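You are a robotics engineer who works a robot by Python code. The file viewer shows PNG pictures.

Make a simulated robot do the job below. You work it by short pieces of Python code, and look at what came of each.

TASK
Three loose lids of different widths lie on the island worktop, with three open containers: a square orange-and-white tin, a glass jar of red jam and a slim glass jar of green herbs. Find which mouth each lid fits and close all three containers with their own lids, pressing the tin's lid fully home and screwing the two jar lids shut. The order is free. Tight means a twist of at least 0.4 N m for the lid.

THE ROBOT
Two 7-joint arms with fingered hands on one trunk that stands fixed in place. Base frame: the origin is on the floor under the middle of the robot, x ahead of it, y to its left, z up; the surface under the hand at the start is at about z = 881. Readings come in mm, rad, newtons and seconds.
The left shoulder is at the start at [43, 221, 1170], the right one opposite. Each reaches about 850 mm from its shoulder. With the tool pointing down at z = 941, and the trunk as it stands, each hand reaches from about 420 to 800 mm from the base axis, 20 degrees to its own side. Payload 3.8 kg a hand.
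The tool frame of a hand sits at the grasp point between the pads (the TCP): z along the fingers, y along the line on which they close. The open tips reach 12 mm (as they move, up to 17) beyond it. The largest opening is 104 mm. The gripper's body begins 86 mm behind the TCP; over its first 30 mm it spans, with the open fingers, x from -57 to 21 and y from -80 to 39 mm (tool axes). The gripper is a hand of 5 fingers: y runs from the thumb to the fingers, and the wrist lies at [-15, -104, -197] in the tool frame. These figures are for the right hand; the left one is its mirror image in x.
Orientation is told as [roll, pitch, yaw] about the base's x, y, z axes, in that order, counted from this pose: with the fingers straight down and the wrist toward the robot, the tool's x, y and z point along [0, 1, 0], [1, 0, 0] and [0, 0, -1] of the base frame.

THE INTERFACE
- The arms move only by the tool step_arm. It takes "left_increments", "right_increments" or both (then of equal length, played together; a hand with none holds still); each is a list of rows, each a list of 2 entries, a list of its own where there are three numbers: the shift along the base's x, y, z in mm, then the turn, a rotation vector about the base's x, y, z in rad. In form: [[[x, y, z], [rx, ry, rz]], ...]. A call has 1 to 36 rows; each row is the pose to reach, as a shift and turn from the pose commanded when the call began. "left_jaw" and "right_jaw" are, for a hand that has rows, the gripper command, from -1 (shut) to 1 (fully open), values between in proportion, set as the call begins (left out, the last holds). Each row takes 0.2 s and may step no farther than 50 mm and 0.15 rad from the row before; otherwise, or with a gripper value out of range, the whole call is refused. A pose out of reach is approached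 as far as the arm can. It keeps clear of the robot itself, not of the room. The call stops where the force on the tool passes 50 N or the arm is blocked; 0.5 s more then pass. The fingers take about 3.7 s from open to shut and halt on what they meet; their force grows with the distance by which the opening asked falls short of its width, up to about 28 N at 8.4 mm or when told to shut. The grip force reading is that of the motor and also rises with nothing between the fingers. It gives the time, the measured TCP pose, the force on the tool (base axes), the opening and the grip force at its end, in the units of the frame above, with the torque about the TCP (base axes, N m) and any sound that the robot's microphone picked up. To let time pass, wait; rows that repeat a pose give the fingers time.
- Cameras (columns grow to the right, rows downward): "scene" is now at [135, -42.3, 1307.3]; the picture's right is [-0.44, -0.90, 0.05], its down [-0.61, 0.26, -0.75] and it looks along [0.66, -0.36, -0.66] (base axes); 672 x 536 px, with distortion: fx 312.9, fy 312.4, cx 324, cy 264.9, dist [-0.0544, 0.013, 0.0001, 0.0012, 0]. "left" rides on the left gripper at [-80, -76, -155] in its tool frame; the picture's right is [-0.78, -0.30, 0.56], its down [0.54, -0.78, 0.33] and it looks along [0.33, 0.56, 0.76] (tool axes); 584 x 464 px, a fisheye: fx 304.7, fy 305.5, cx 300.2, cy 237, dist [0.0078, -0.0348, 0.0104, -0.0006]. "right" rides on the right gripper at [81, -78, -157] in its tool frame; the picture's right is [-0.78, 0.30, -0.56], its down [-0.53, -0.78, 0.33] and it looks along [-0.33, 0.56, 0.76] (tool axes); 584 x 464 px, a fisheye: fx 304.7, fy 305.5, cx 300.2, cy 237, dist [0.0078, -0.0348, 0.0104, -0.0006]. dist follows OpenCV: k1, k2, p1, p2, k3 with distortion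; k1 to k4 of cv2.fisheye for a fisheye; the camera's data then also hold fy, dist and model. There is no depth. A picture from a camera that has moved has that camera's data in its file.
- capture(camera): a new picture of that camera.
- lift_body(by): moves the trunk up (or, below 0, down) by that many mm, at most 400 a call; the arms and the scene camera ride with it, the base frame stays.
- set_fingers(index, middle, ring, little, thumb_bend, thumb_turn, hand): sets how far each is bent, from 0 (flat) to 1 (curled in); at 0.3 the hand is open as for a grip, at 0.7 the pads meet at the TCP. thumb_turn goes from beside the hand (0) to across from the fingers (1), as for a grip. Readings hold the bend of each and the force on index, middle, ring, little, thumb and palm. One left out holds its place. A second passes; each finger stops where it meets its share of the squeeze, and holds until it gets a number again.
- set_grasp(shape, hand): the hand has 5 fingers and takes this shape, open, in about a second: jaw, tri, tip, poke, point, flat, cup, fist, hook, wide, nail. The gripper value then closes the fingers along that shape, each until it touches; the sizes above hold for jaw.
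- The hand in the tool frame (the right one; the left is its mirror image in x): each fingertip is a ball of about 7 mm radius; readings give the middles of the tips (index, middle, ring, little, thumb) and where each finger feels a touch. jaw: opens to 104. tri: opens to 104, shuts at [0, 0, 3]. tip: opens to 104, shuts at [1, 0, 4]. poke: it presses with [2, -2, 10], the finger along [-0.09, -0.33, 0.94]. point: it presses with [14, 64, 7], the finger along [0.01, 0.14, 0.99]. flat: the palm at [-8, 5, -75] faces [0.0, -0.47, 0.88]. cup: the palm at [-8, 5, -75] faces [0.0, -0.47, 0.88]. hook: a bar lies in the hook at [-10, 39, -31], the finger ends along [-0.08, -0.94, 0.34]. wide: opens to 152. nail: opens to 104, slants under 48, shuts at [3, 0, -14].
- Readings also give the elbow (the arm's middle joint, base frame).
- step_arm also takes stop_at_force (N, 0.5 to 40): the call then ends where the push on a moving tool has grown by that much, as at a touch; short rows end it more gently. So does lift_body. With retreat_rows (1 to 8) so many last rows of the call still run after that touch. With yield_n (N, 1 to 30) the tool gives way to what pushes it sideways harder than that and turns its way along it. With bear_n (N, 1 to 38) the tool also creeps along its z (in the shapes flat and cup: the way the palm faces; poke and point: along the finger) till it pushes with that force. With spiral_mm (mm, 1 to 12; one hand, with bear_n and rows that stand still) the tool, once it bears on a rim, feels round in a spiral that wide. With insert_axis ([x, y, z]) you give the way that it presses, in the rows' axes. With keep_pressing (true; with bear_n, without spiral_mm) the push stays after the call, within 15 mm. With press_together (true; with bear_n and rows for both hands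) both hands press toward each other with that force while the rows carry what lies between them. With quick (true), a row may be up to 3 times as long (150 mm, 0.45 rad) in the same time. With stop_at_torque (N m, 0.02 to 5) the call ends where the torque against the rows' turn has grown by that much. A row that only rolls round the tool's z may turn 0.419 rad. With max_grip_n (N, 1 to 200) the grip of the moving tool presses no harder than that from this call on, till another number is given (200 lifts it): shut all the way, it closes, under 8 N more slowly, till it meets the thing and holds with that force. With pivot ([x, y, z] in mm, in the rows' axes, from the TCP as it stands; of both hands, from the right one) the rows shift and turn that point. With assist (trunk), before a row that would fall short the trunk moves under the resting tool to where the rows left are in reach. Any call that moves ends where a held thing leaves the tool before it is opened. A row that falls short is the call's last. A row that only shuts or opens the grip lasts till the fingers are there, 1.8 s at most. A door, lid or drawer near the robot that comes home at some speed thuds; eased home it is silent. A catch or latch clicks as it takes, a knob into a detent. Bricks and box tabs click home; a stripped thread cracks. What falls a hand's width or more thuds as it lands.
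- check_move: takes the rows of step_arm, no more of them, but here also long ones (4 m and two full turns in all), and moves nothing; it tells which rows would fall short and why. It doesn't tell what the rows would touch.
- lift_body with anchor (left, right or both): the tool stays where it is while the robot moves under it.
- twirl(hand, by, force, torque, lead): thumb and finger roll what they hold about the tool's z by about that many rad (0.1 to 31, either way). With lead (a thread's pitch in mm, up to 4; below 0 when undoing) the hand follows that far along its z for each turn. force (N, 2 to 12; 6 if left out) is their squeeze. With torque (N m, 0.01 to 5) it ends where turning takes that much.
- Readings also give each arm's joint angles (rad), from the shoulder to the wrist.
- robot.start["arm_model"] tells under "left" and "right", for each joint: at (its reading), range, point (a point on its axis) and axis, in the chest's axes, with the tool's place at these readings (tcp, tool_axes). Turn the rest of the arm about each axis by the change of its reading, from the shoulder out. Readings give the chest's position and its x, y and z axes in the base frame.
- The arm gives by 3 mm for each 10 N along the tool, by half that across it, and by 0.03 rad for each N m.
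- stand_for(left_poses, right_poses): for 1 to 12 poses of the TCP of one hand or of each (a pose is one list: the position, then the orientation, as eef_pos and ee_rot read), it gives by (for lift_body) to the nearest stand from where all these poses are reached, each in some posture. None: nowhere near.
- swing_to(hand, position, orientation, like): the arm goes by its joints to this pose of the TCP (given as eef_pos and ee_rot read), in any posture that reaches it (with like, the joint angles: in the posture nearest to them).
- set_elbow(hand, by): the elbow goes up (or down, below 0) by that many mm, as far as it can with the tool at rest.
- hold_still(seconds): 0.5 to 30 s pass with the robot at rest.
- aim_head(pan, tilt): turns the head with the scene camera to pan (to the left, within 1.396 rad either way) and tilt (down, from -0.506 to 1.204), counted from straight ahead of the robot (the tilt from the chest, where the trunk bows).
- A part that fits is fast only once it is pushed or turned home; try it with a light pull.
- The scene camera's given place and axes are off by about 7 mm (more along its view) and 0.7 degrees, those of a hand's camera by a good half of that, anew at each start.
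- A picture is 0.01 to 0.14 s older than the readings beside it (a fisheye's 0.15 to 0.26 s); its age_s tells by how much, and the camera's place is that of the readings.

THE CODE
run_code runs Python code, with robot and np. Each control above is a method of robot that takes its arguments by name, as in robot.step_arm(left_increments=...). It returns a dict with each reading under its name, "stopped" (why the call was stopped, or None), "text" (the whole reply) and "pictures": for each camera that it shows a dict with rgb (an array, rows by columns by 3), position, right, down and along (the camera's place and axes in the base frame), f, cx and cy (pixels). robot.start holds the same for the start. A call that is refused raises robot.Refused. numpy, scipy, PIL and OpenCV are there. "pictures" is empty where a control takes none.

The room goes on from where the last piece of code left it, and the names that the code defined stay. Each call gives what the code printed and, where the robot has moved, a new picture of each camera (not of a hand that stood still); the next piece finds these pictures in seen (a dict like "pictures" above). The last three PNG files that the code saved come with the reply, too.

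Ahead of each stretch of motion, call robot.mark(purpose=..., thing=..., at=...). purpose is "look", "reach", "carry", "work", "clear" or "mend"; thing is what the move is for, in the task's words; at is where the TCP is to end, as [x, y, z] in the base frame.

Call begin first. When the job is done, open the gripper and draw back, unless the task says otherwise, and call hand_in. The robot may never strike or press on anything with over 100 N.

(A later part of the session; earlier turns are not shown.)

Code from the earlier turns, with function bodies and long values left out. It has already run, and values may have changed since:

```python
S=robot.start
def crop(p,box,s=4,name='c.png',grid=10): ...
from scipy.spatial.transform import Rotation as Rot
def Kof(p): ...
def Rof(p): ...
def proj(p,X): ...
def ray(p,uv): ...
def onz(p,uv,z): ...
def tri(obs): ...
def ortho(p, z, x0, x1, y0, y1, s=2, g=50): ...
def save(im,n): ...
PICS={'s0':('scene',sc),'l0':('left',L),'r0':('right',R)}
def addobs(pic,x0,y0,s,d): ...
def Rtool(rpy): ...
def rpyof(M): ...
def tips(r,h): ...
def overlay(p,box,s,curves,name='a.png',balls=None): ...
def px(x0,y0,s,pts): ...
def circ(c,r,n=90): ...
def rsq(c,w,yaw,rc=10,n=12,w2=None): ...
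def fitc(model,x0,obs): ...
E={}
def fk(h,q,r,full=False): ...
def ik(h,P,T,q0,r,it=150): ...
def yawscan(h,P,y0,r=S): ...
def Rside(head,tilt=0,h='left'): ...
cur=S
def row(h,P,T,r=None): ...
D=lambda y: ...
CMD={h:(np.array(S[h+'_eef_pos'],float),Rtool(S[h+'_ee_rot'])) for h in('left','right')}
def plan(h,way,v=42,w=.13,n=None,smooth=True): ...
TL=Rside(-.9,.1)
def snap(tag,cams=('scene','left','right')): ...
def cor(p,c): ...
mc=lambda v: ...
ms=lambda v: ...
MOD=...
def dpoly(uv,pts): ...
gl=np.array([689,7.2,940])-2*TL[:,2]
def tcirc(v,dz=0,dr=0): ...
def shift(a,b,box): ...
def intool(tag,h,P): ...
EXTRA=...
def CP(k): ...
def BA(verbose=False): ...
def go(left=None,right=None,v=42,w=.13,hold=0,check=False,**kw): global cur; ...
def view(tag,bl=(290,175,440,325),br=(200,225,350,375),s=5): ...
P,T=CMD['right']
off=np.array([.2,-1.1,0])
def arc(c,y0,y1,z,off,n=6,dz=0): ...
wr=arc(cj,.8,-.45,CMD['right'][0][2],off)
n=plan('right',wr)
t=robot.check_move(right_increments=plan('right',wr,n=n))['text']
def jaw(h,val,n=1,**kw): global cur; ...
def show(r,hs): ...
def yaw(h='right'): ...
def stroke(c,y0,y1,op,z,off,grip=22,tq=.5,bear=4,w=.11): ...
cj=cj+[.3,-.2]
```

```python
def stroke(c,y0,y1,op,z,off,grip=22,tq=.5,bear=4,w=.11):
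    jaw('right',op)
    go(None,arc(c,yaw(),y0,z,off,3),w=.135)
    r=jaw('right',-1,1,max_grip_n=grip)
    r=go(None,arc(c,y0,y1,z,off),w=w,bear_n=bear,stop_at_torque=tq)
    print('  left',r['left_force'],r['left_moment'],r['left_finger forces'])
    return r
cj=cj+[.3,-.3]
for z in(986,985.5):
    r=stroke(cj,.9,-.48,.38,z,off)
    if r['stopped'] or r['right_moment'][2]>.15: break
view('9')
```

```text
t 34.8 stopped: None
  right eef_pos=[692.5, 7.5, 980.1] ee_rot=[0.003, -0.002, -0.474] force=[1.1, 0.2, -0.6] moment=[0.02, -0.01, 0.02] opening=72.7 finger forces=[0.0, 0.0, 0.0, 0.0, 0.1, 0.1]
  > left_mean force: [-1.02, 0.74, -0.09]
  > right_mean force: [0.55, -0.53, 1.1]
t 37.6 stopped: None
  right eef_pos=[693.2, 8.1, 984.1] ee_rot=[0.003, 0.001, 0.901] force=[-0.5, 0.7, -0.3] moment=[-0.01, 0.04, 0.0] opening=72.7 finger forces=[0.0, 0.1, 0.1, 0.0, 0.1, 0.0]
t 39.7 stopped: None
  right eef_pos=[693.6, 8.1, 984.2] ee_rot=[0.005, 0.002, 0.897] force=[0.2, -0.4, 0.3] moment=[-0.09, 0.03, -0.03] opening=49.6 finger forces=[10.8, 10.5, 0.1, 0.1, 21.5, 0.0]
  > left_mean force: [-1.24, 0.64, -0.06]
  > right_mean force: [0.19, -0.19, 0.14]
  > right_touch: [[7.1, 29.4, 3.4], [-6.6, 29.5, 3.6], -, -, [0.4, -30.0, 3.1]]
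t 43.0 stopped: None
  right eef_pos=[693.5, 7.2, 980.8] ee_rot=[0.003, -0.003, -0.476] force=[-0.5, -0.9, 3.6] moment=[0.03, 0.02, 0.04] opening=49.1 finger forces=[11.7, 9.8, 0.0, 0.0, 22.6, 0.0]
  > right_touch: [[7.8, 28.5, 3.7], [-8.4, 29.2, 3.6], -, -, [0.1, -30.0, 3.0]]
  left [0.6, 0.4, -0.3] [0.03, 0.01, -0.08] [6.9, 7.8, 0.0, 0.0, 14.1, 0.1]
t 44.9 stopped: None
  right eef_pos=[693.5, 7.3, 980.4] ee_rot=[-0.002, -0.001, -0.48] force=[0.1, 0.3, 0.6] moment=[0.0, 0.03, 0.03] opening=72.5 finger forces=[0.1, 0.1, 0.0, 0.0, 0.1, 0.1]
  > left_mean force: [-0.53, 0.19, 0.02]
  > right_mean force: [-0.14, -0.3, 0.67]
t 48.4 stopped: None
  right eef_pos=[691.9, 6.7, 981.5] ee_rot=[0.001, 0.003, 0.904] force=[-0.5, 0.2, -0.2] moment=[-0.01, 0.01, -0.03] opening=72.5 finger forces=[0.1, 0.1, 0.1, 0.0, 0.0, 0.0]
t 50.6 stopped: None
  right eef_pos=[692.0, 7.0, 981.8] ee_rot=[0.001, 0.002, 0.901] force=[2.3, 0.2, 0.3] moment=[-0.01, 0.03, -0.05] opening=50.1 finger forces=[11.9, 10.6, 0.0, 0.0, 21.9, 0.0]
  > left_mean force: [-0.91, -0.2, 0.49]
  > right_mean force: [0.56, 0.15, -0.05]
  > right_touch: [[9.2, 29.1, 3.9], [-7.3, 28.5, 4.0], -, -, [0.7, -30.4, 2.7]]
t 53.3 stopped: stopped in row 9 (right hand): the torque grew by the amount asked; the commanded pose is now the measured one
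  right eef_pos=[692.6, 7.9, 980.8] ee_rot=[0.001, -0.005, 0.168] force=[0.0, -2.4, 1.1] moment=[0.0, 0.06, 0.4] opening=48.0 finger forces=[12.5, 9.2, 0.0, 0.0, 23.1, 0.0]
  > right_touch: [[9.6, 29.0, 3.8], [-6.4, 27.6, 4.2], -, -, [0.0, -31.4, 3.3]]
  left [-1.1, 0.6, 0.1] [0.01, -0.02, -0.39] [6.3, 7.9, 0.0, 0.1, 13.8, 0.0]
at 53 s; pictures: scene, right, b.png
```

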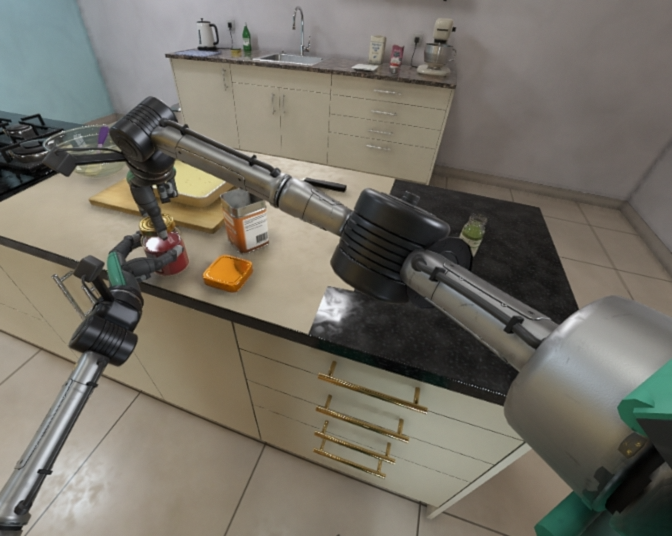

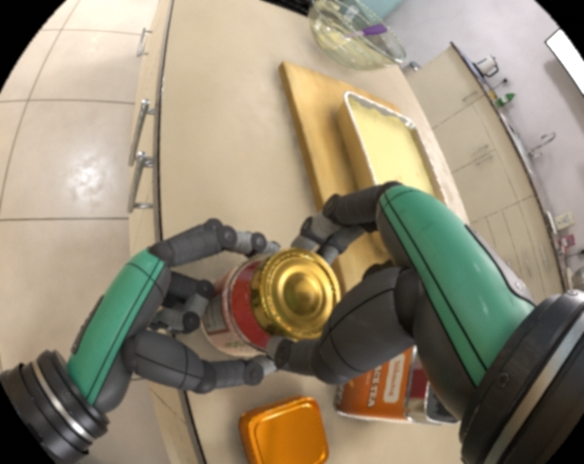

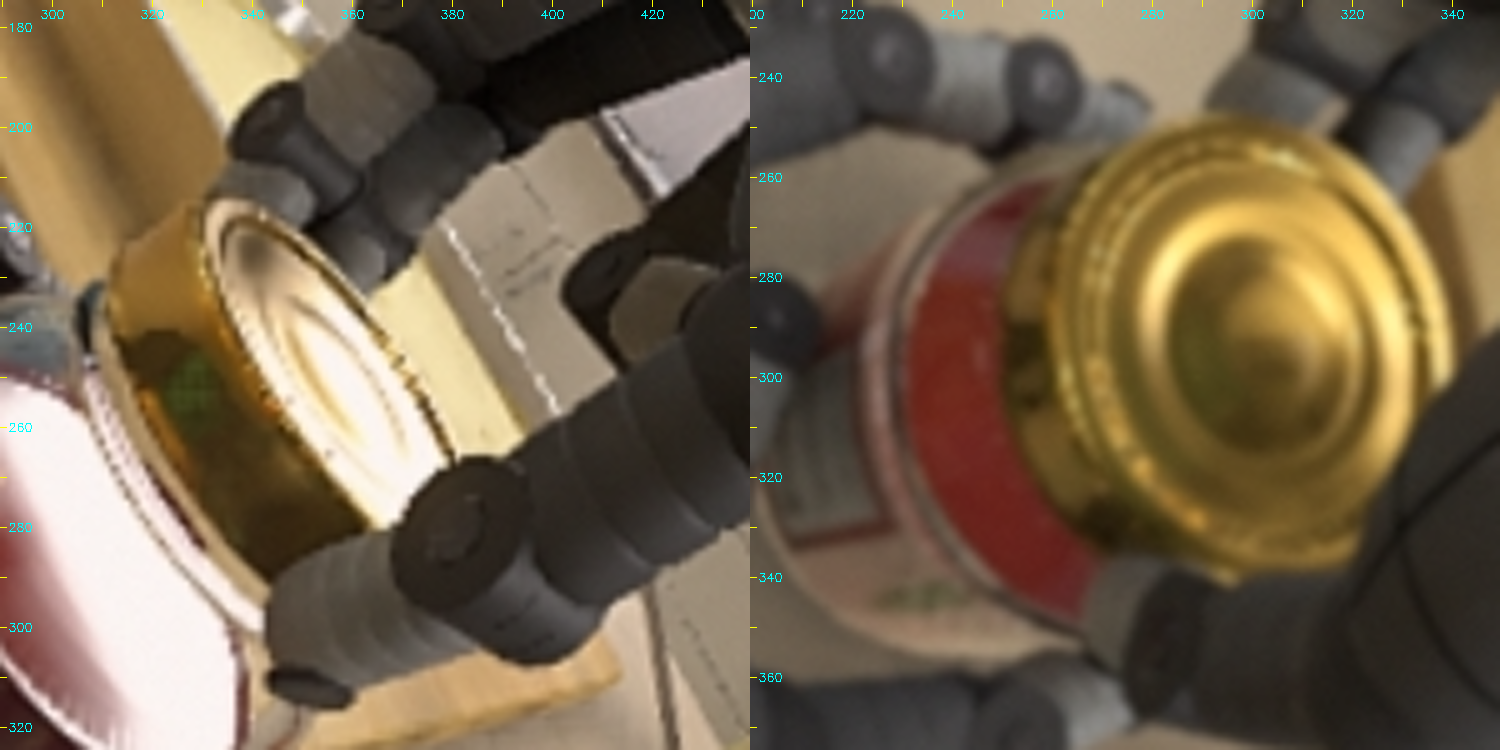

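```python
def sync(h): CMD[h]=(np.array(cur[h+'_eef_pos'],float),Rtool(cur[h+'_ee_rot']))
sync('right'); P,T=CMD['right']
r=go(None,[(P,Rot.from_rotvec([0,0,-.12]).as_matrix()@T)],w=.02,hold=2,stop_at_torque=.22)
print('left',r['left_moment'],r['left_finger forces'])
view('10',bl=(235,215,400,365))
print(shift(PICS['l9'][1]['rgb'],PICS['l10'][1]['rgb'],(255,275,285,315)))
```

```text
t 56.9 stopped: None
  right eef_pos=[693.0, 7.9, 980.5] ee_rot=[-0.001, -0.003, 0.054] force=[-0.8, -2.7, 0.1] moment=[0.0, 0.06, 0.61] opening=48.0 finger forces=[12.3, 8.8, 0.0, 0.1, 23.7, 0.1]
  > left_mean force: [0.33, 2.27, 1.63]
  > right_mean force: [-1.03, -2.92, 0.51]
  > right_touch: [[6.3, 28.0, 3.6], [-6.6, 27.9, 4.0], -, -, [-0.1, -30.8, 2.7]]
left [0.01, 0.01, -0.58] [6.9, 8.7, 0.1, 0.1, 14.9, 0.0]
(array([-0.283,  0.507], dtype=float32), 0.948)
at 57 s; pictures: scene, right, b.png
```

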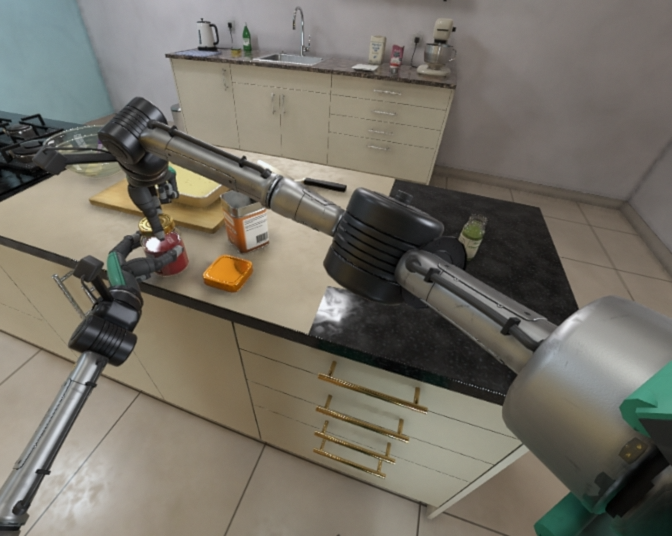

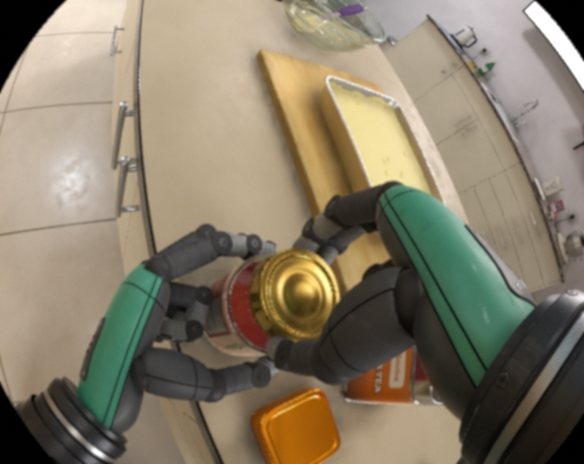

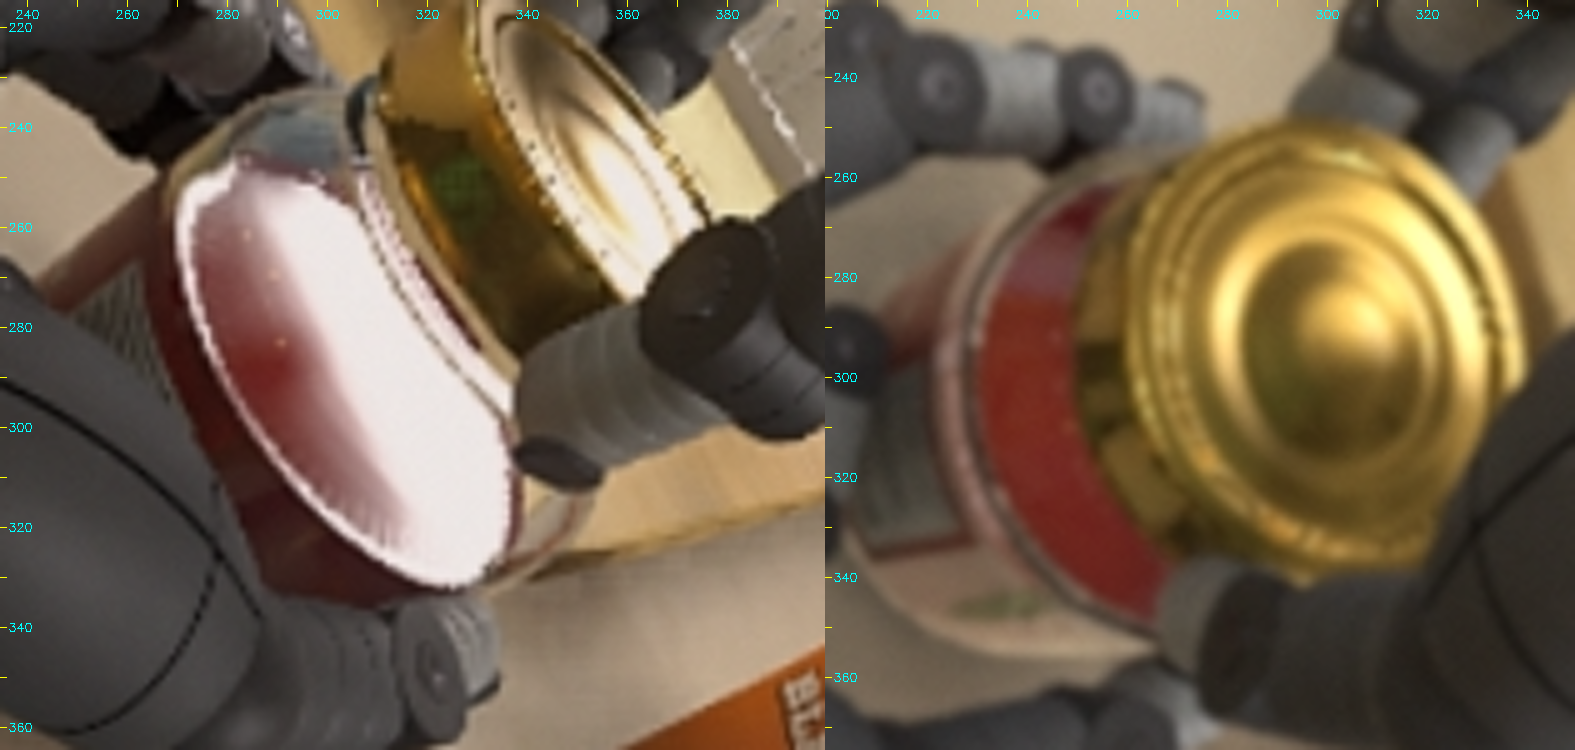

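```python
robot.mark(purpose='clear',thing='jam jar',at=[693,8,1015])
r=robot.step_arm(left_increments=[[[0,0,0],[0,0,0]]],right_increments=[[[0,0,0],[0,0,0]]],left_jaw=.9,right_jaw=.8); cur=r; show(r,['left','right'])
sync('right')
robot.mark(purpose='reach',thing='orange lid',at=[614,-91.7,935])
wl=[(gl-95*TL[:,2]+[0,0,5],TL)]
wr=[([690,4,1020],D(.1)),([612,-89.7,1015],D(.785)),([614,-91.7,935],D(.785))]
go(wl,wr,check=True)
if r['left_opening']>85 and r['right_opening']>75:
    r=go(wl,wr,v=30)
    snap('11'); crop(PICS['r11'][1],(170,220,420,440),5,'a.png');crop(PICS['l11'][1],(275,245,505,464),5,'b.png')
```

```text
t 58.6 stopped: None
  left eef_pos=[687.0, 8.9, 939.3] ee_rot=[-1.469, -0.002, 0.658] force=[-1.0, 0.4, -0.2] moment=[0.01, 0.03, 0.03] opening=94.9 finger forces=[0.0, 0.0, 1.0, 0.0, 0.0, 0.0]
  right eef_pos=[693.0, 9.6, 981.9] ee_rot=[-0.001, -0.005, 0.037] force=[0.0, 0.0, 0.1] moment=[0.02, 0.01, -0.03] opening=94.4 finger forces=[0.0, 0.1, 0.0, 0.0, 0.0, 0.1]
  > left_mean force: [0.0, 1.26, 0.49]
  > left_touch: [-, -, [27.4, 14.6, -28.8], -, -]
  > right_mean force: [-0.24, -0.74, 0.07]
10 every row is in reach
t 61.3 stopped: None
  left eef_pos=[628.9, 83.4, 953.2] ee_rot=[-1.469, -0.002, 0.658] force=[0.5, 0.1, -0.5] moment=[-0.02, 0.0, 0.0] opening=94.9 finger forces=[0.0, 0.0, 0.1, 0.1, 0.0, 0.1]
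  right eef_pos=[614.2, -94.5, 935.6] ee_rot=[-0.003, 0.002, 0.782] force=[0.4, -0.3, -0.3] moment=[0.0, -0.03, -0.01] opening=94.4 finger forces=[0.1, 0.1, 0.0, 0.0, 0.0, 0.0]
at 61 s; pictures: scene, right, left, a.png, b.png
```

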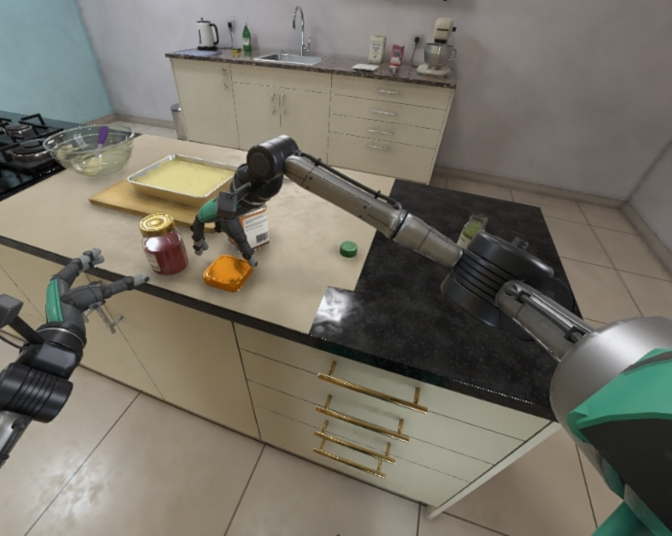

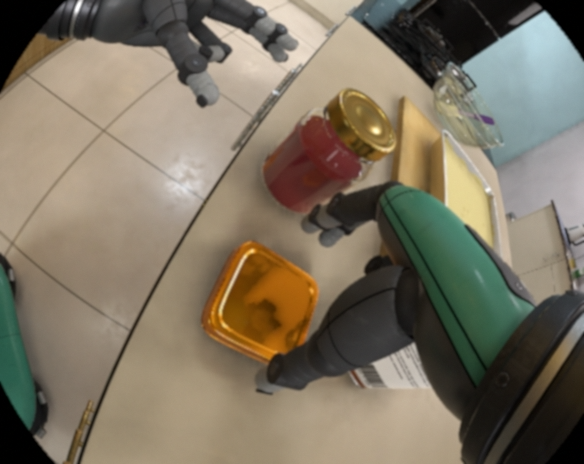

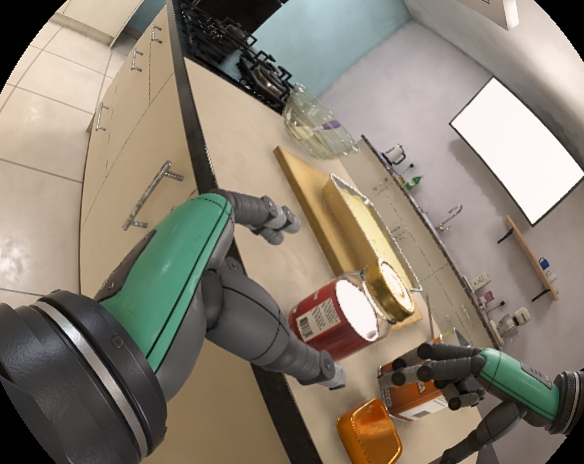

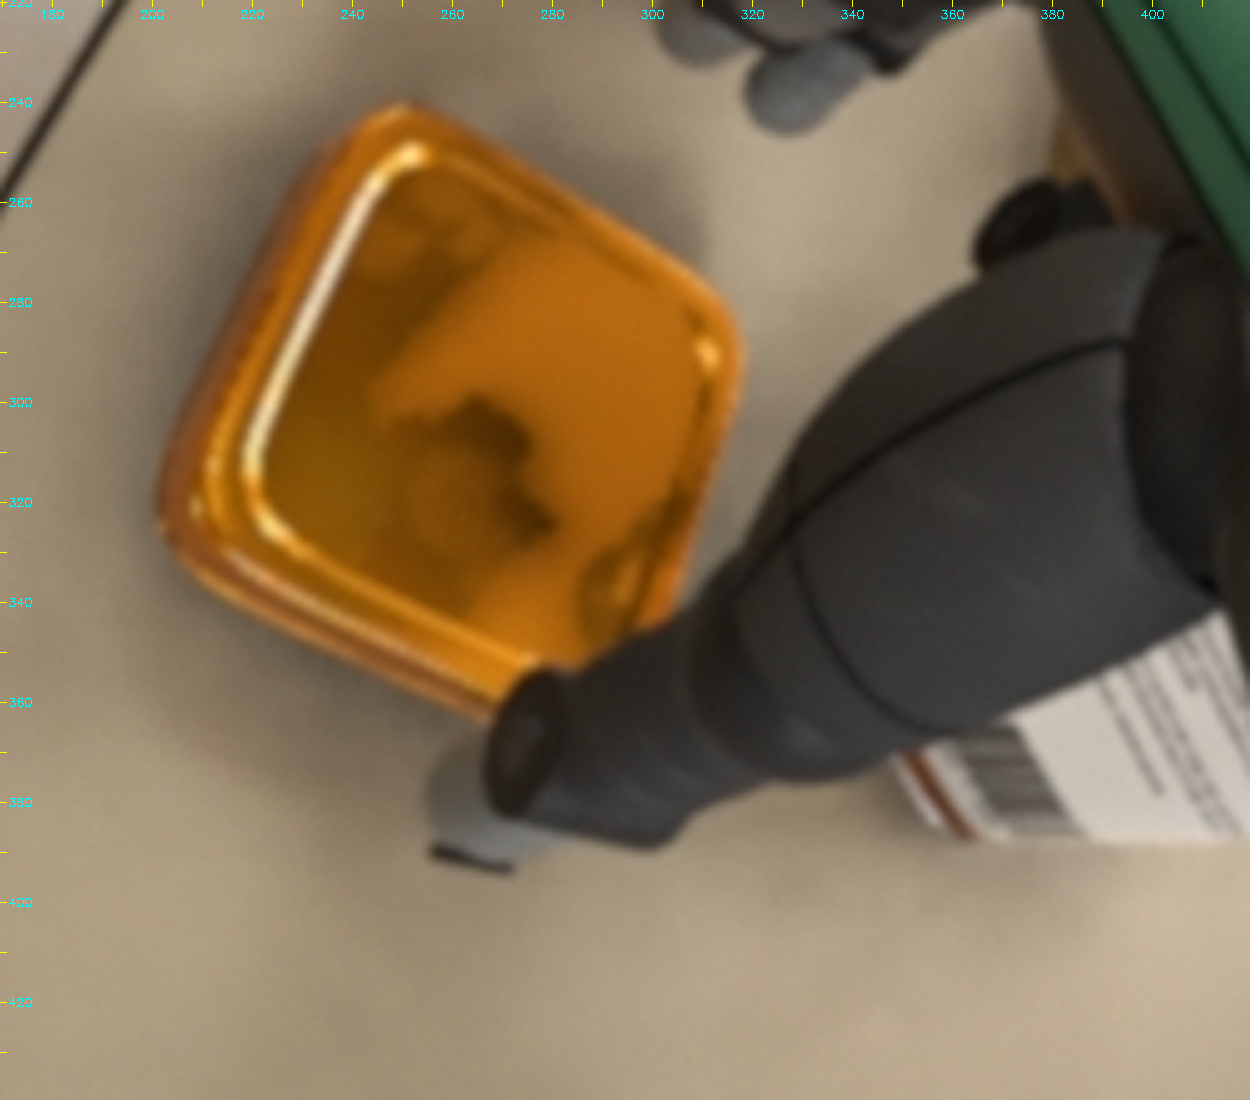

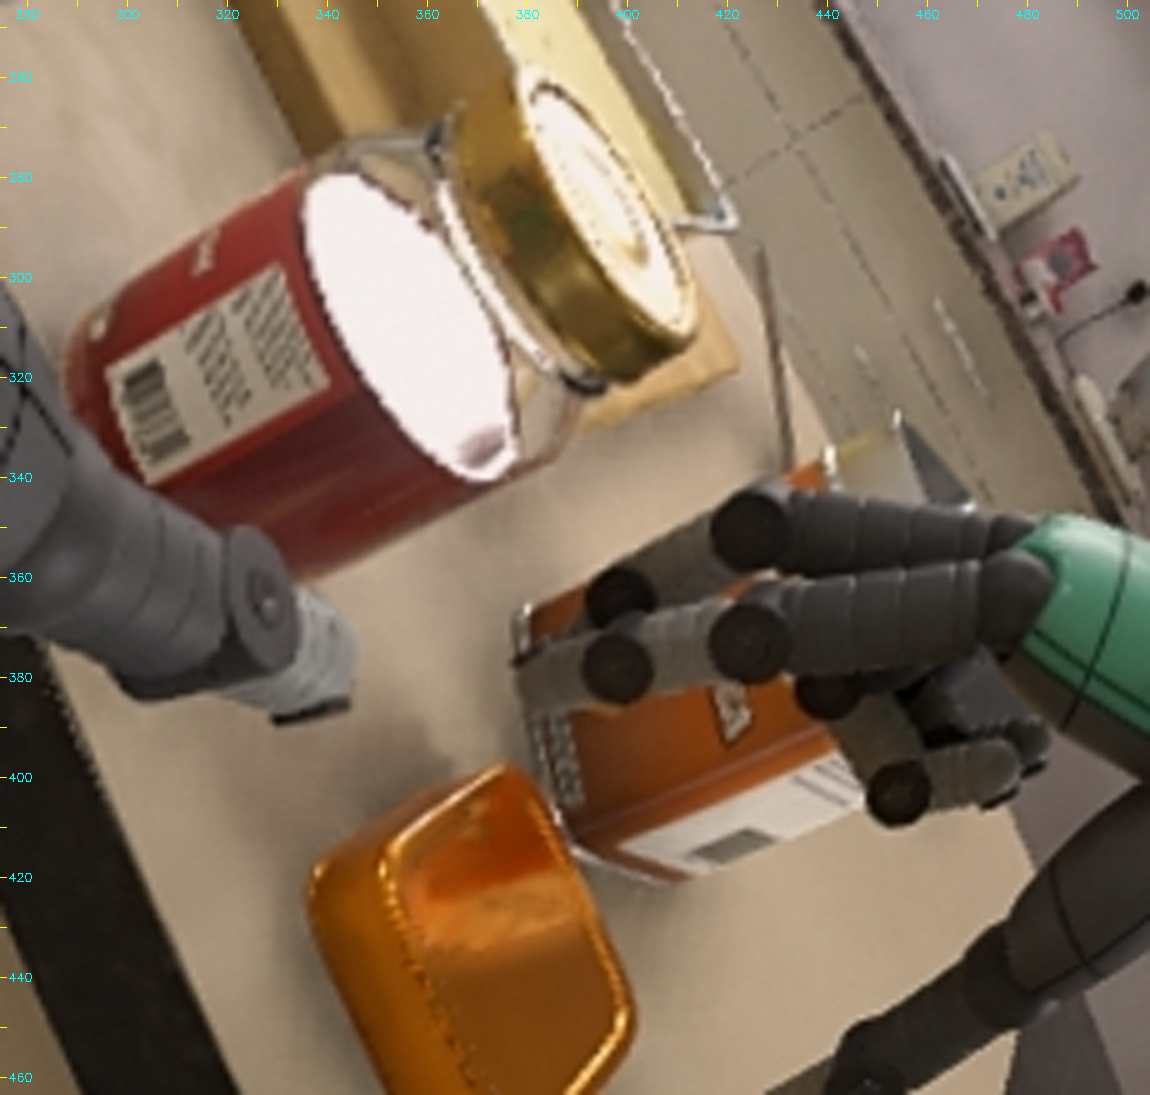

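```python
E['olid'].append(('r11',px(170,220,5,[(440,116),(560,190),(680,264),(730,313),(745,365),(718,470),(680,590)])))
E['olidb']=[('r11',px(170,220,5,[(300,180),(224,320),(163,470),(157,525),(188,580),(330,653),(470,717)])),('l11',px(275,245,5,[(308,880),(312,930),(345,1005),(380,1085),(350,835)]))]
MOD['olidb']=[ms,np.r_[MOD['olid'][1][:2],882.5,MOD['olid'][1][3:]]]
EXTRA.append(lambda M:(M['olidb']-np.r_[M['olid'][:2],882.5,M['olid'][3:]])/[.1,.1,.7,.8,.002,1.5])
addobs('l11',275,245,5,dict(bar=(730,845),kt=(761,247)))
X=BA()
o=MOD['olid'][1]
overlay(CP('r11'),(170,220,420,440),4,[ms(o),ms(MOD['olidb'][1])],'a.png');print(intool('11','right',o[:3]))
```

```text
scene [ 0.396 -4.204  2.317] [-0.112 -0.111  0.253] -0.0037 sd [1.424 1.617 3.413]
left [ -0.009  -2.643 -15.282] [-0.1    0.088 -0.277] -0.0008 sd [0.792 0.696 1.372]
right [ 1.671 -1.678  3.974] [-0.066  0.024 -0.076] -0.0022 sd [0.786 0.648 1.115]
zt 881.42 cost 89.76936210308598 extra [array([-0.6, -1.1]), array([0.5]), array([-0.3,  0.2, -0.4,  0.4]), array([-1.3]), array([ 0. , -0.1, -0.5,  0.6, -0.1,  0.3])]
tin [ 707.919 -158.112  995.916   70.237    0.168    9.153] sd [0.9 0.7 0.7] {'s0': 0.3, 'l0': 0.38, 'r0': 0.73, 'l1': 0.54, 'r4': 0.83}
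jam [693.114   7.273 984.53   27.488] sd [0.7 0.6 0.6] {'s0': 0.23, 'l0': 0.3, 'r0': 0.47, 'l1': 0.64}
olid [614.7   -92.911 898.656  76.052   0.797  12.93 ] sd [0.7 0.7 0.9] {'l0': 0.31, 's0': 0.35, 'r0': 0.34, 'r4': 0.97, 'l1': 1.7, 'r11': 0.52}
gold [ 361.644 -391.579  893.439   30.624] sd [1.1 1.4 2.4] {'r1': 0.29, 's0': 0.2}
green [ 587.836 -347.774  899.024   18.434] sd [2.9 1.3 2.1] {'r1': 0.37, 's0': 0.19}
gold4 [ 690.24     8.75  1013.163   29.129   -0.023   -0.023] sd [0.7 0.6 0.7] {'l4': 0.42, 'r4': 0.66, 's4': 0.29}
jam4 [692.676   7.061 984.422  27.615] sd [0.7 0.6 0.7] {'l4': 1.2}
olidb [614.704 -92.917 882.166  76.505   0.797  13.44 ] sd [0.7 0.7 0.6] {'r11': 0.51, 'l11': 0.4}
[ 0.886  1.549 36.938]
at 61 s; pictures: a.png
```

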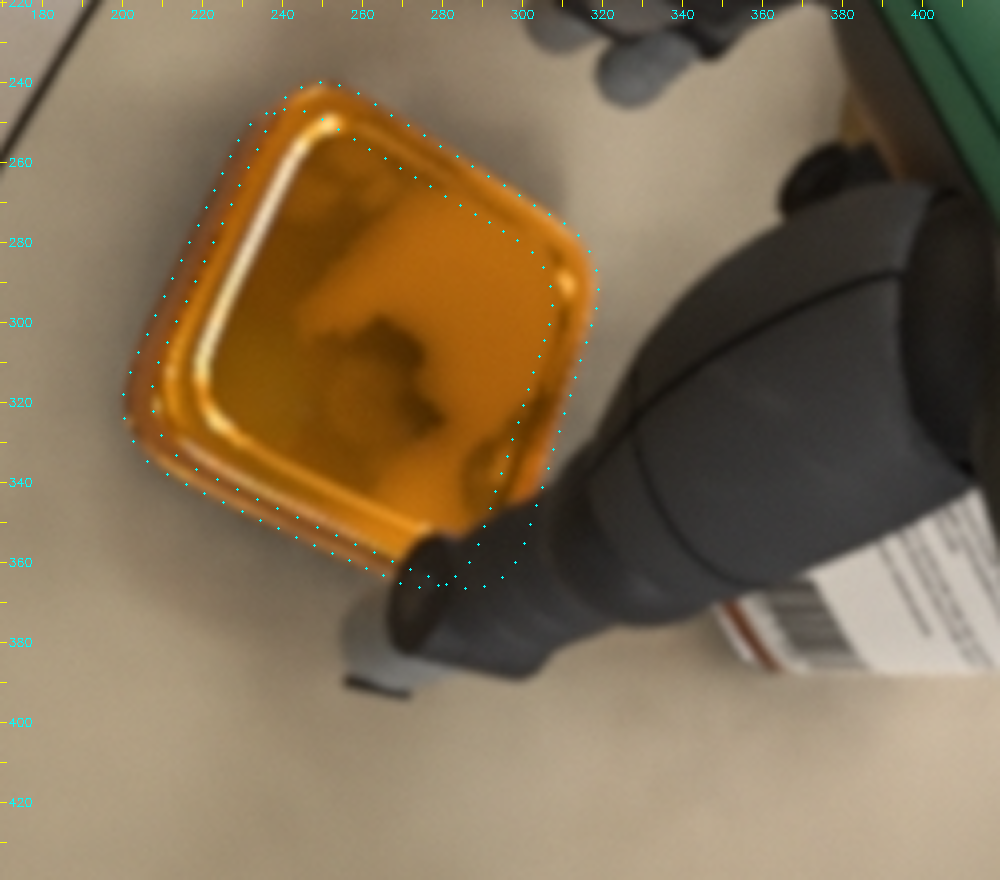

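```python
sync('right')
robot.mark(purpose='reach',thing='orange lid',at=[615,-92.7,895.7])
r=go(None,[([615,-92.7,896],D(.797))],v=12,stop_at_force=4)
if not r['stopped'] or r['right_eef_pos'][2]<897:
    r=jaw('right',-1,1,max_grip_n=20)
snap('12')
```

```text
t 63.4 stopped: None
  right eef_pos=[614.3, -91.3, 894.1] ee_rot=[-0.001, -0.006, 0.79] force=[0.0, 0.5, 0.4] moment=[0.0, 0.01, 0.04] opening=94.4 finger forces=[0.1, 0.0, 0.1, 0.0, 0.1, 0.0]
t 64.9 stopped: None
  right eef_pos=[614.4, -91.3, 893.8] ee_rot=[-0.001, -0.006, 0.79] force=[-0.5, 0.0, -0.7] moment=[-0.01, 0.02, -0.03] opening=78.9 finger forces=[9.2, 9.1, 0.1, 0.1, 18.4, 0.0]
  > left_mean force: [0.01, 0.01, 0.11]
  > right_mean force: [0.07, -0.02, 0.12]
  > right_touch: [[10.0, 41.7, 3.7], [-9.1, 40.7, 4.1], -, -, [0.5, -40.5, 3.1]]
at 65 s; pictures: scene, right
```

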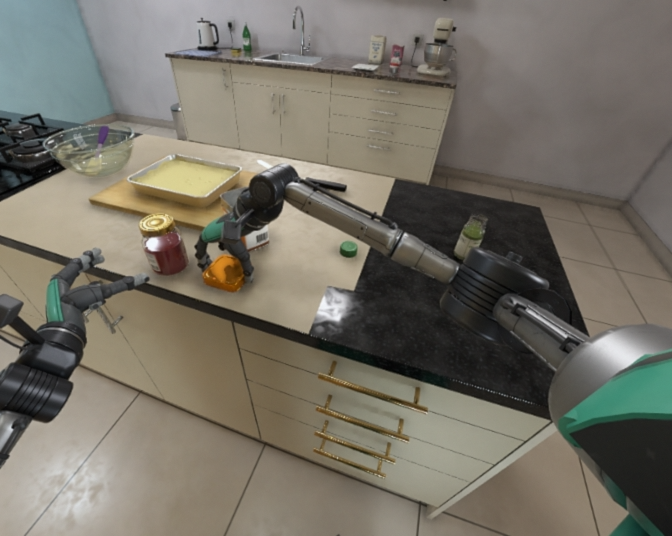

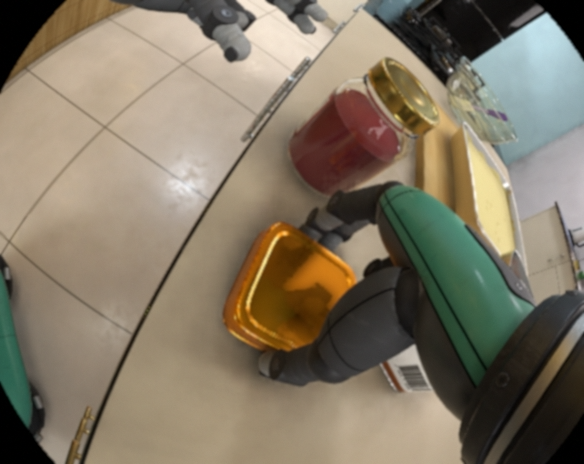

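```python
robot.mark(purpose='carry',thing='orange lid to the tin',at=[707.7,-158,1018])
wr=[([613,-91,1030],D(.75)),([700,-153,1035],D(.175)),([707.7,-158.3,1019],D(.175))]
go(None,wr,check=True,v=30)
r=go(None,wr,v=30); print(r['right_fingertips'])
snap('13'); crop(PICS['r13'][1],(180,205,400,400),5.5,'a.png');crop(PICS['l13'][1],(360,280,560,440),6,'b.png');crop(PICS['s13'][1],(200,160,290,260),10,'c.png');
```

```text
11 every row is in reach
t 67.6 stopped: None
  right eef_pos=[707.1, -156.5, 1015.8] ee_rot=[0.008, 0.0, 0.179] force=[-0.3, -0.5, 0.1] moment=[0.02, 0.01, 0.02] opening=78.5 finger forces=[8.7, 8.9, 0.1, 0.1, 17.5, 0.0]
  > right_touch: [[7.7, 40.1, 4.2], [-9.0, 39.9, 4.1], -, -, [0.0, -40.2, 3.4]]
[[7.6, 45.1, 4.1], [-9.0, 44.9, 4.5], [-24.6, -4.0, -65.5], [-37.0, -5.0, -70.9], [0.2, -46.5, 3.2]]
at 68 s; pictures: scene, right, a.png, b.png, c.png
```

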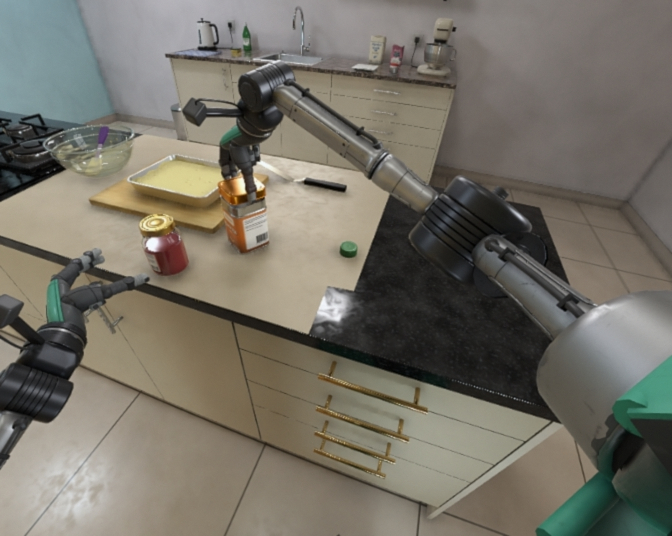

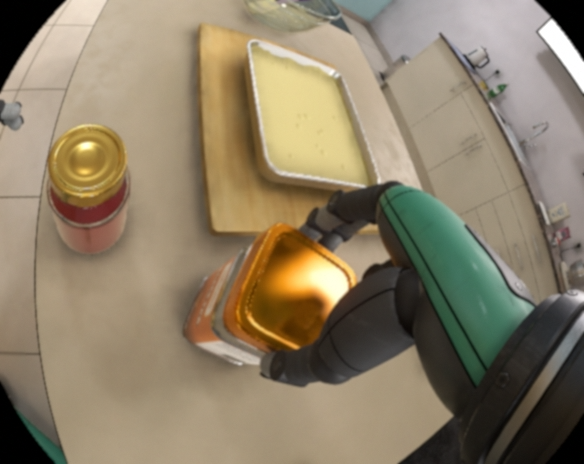

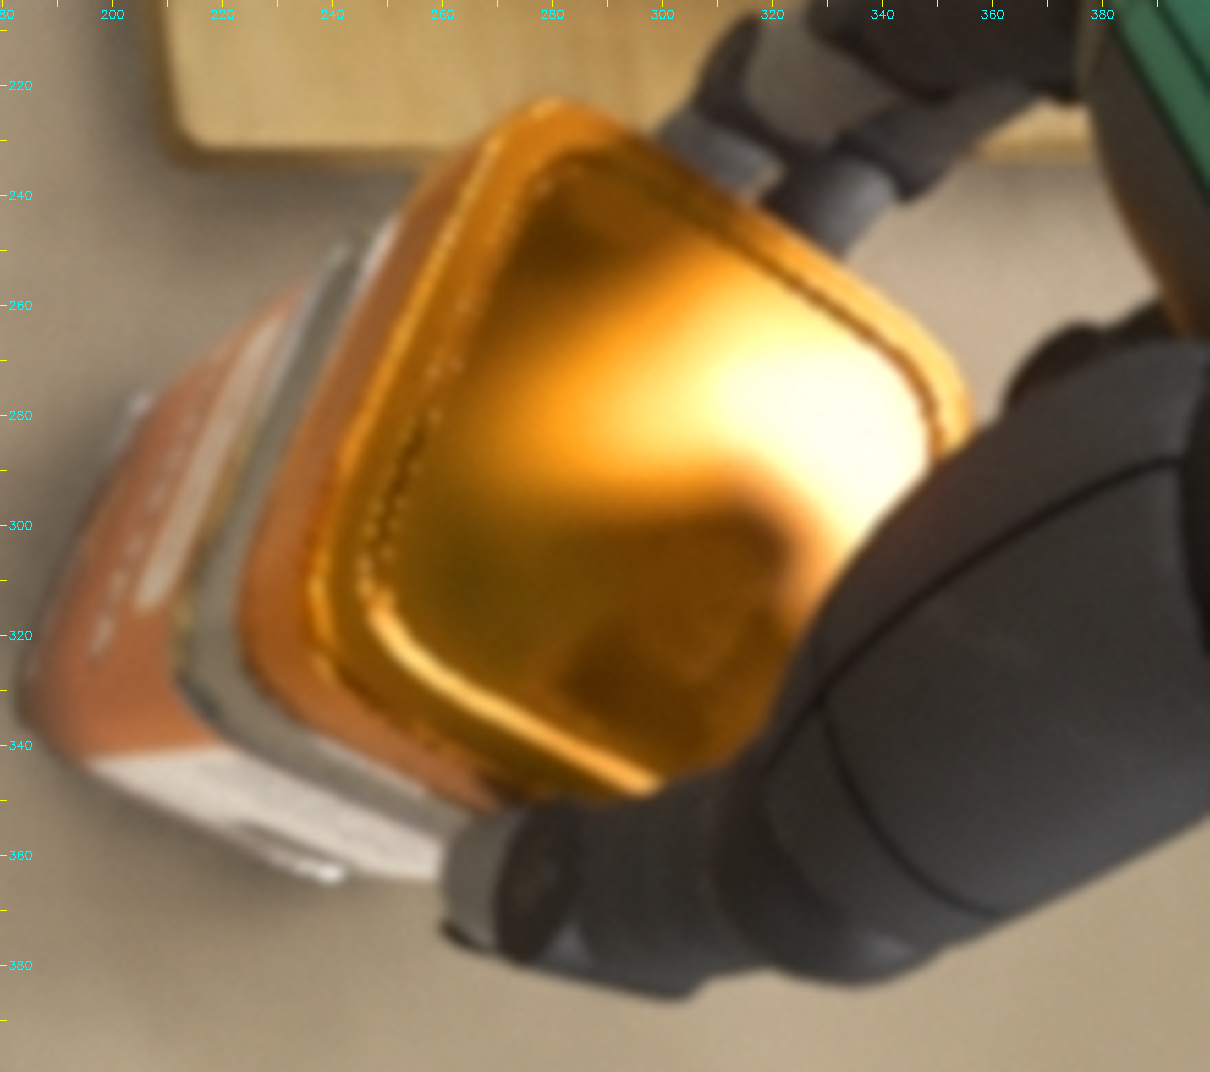

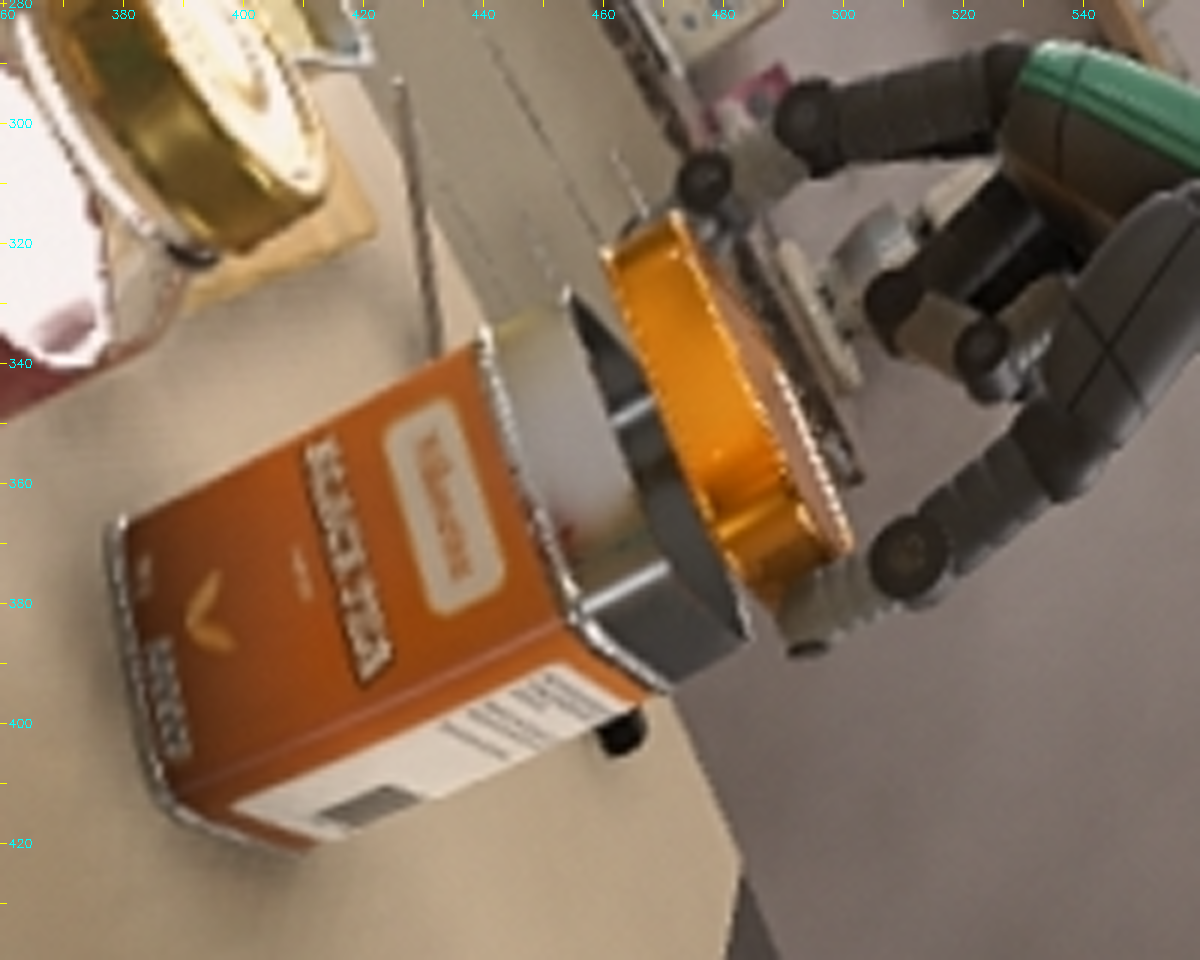

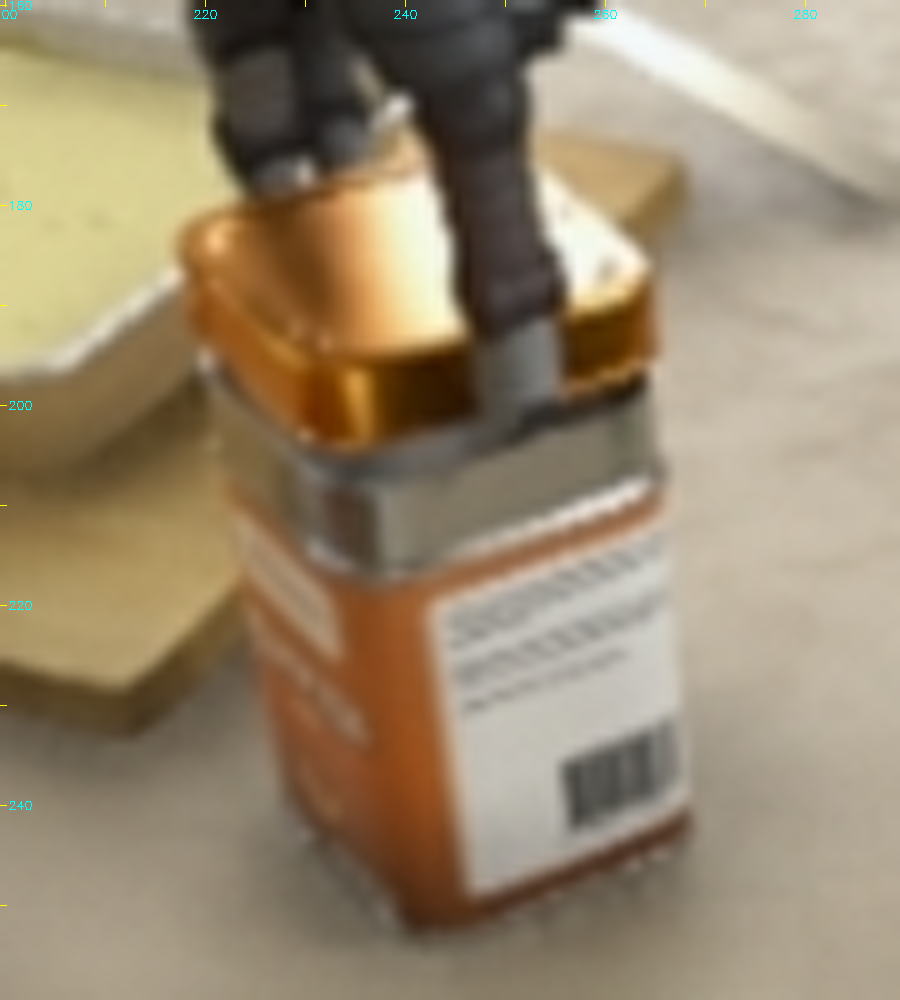

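```python
def tsq(v,dz=0):
    c=rsq([0,0,dz],v[3],v[4],v[5],6); return c@Rot.from_rotvec([v[6],v[7],0]).as_matrix().T+v[:3]
pr=lambda p:px(180,205,5.5,p); pl=lambda p:px(360,280,6,p); psn=lambda p:px(200,160,10,p)
E['ot13']=[('r13',pr([(560,98),(640,137),(750,203),(850,267),(930,331),(972,405)])),('l13',pl([(672,212),(720,275),(780,363),(817,455),(852,540),(698,285),(743,385),(793,490)])),('s13',psn([(178,245),(215,212),(330,178),(560,180),(620,235),(655,270),(600,308),(420,355),(330,360),(250,320)]))]
E['ob13']=[('r13',pr([(405,205),(350,310),(290,440),(245,560),(241,630),(275,700),(360,750),(470,803)])),('l13',pl([(603,255),(630,335),(665,430),(700,515),(735,575),(775,618)])),('s13',psn([(200,335),(260,405),(330,452),(420,432),(620,380),(660,350)]))]
E['tin'].append(('l13',pl([(568,288),(600,390),(640,500),(668,565),(705,603),(747,638),(610,328)])))
E['bead']=[('r13',pr([(308,285),(265,385),(215,500),(178,590),(167,665),(200,728),(300,783),(420,842)])),('l13',pl([(475,345),(500,440),(535,550),(565,625),(610,672),(650,697)])),('s13',psn([(225,485),(290,550),(370,588),(480,560),(600,522),(660,492)]))]
MOD['ot13']=[tsq,np.array([707,-157,1021,76,.18,13,0,0.])];MOD['ob13']=[tsq,np.array([707,-157,1004,76,.18,13,0,0.])]
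MOD['bead']=[ms,MOD['tin'][1]+[0,0,-22,2,0,0]]
def tie(a,b,h):
    n=Rot.from_rotvec([a[6],a[7],0]).as_matrix()[:,2]; return (b-np.r_[a[:3]-h*n,a[3:]])/[.1,.1,.7,.8,.002,1.5,.002,.002]
EXTRA+=[lambda M:tie(M['ot13'],M['ob13'],17),lambda M:(M['bead']-M['tin'])[[0,1,4,5]]/[.1,.1,.002,1.5],lambda M:[(intool('13','right',(M['ot13'][:3]+M['ob13'][:3])/2)[1]+.3)/.5]]
X=BA()
cs=[tsq(MOD['ot13'][1]),tsq(MOD['ob13'][1]),ms(MOD['tin'][1]),ms(MOD['bead'][1])]
overlay(CP('r13'),(180,205,400,400),5,cs,'a.png');overlay(CP('l13'),(420,305,520,405),10,cs,'b.png');
```

```text
scene [ 0.016 -4.005  2.203] [-0.089 -0.098  0.25 ] -0.0037 sd [1.401 1.594 3.394]
left [  0.031  -2.512 -15.268] [-0.101  0.092 -0.256] -0.0009 sd [0.775 0.686 1.35 ]
right [ 1.279 -1.643  3.656] [-0.08   0.038 -0.036] -0.0019 sd [0.709 0.573 1.062]
zt 881.51 cost 106.73884756255437 extra [array([-0.4, -1.6]), array([0.2]), array([-0.2,  0.3, -0.4,  0.4]), array([-1.3]), array([ 0. , -0.1, -0.4,  0.6, -0.1,  0.3]), array([ 0.1,  0.2, -0.1,  0.1, -0.1, -0. ,  0.1,  0. ]), array([-0.2, -0.2,  0.1,  1.6]), array([0.5])]
tin [ 707.309 -158.398  996.047   70.879    0.199   11.13 ] sd [0.7 0.7 0.7] {'s0': 0.19, 'l0': 0.33, 'r0': 0.75, 'l1': 0.64, 'r4': 1.13, 'l13': 0.31}
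jam [692.996   7.159 984.49   27.476] sd [0.7 0.6 0.6] {'s0': 0.23, 'l0': 0.29, 'r0': 0.46, 'l1': 0.64}
olid [614.31  -92.892 898.731  75.994   0.796  12.894] sd [0.6 0.6 0.9] {'l0': 0.35, 's0': 0.37, 'r0': 0.35, 'r4': 0.99, 'l1': 1.72, 'r11': 0.54}
gold [ 361.193 -391.14   893.795   30.573] sd [1.1 1.3 2.4] {'r1': 0.29, 's0': 0.2}
green [ 587.395 -347.654  899.137   18.425] sd [2.9 1.2 2.1] {'r1': 0.37, 's0': 0.18}
gold4 [ 689.895    8.746 1013.15    29.148   -0.023   -0.022] sd [0.6 0.5 0.7] {'l4': 0.42, 'r4': 0.66, 's4': 0.3}
jam4 [692.599   6.972 984.374  27.607] sd [0.7 0.6 0.6] {'l4': 1.2}
olidb [614.313 -92.899 882.227  76.5     0.796  13.385] sd [0.6 0.6 0.6] {'r11': 0.51, 'l11': 0.42}
ot13 [ 707.233 -157.51  1022.926   75.888    0.182   15.114   -0.013   -0.003] sd [0.5 0.8 0.7] {'r13': 0.59, 'l13': 0.35, 's13': 0.54}
ob13 [ 707.291 -157.71  1005.846   75.995    0.182   15.06    -0.013   -0.003] sd [0.5 0.8 0.8] {'r13': 0.53, 'l13': 0.25, 's13': 0.45}
bead [ 707.289 -158.42   973.93    74.605    0.199   13.46 ] sd [0.7 0.7 0.8] {'r13': 0.62, 'l13': 0.43, 's13': 0.61}
at 68 s; pictures: a.png, b.png
```

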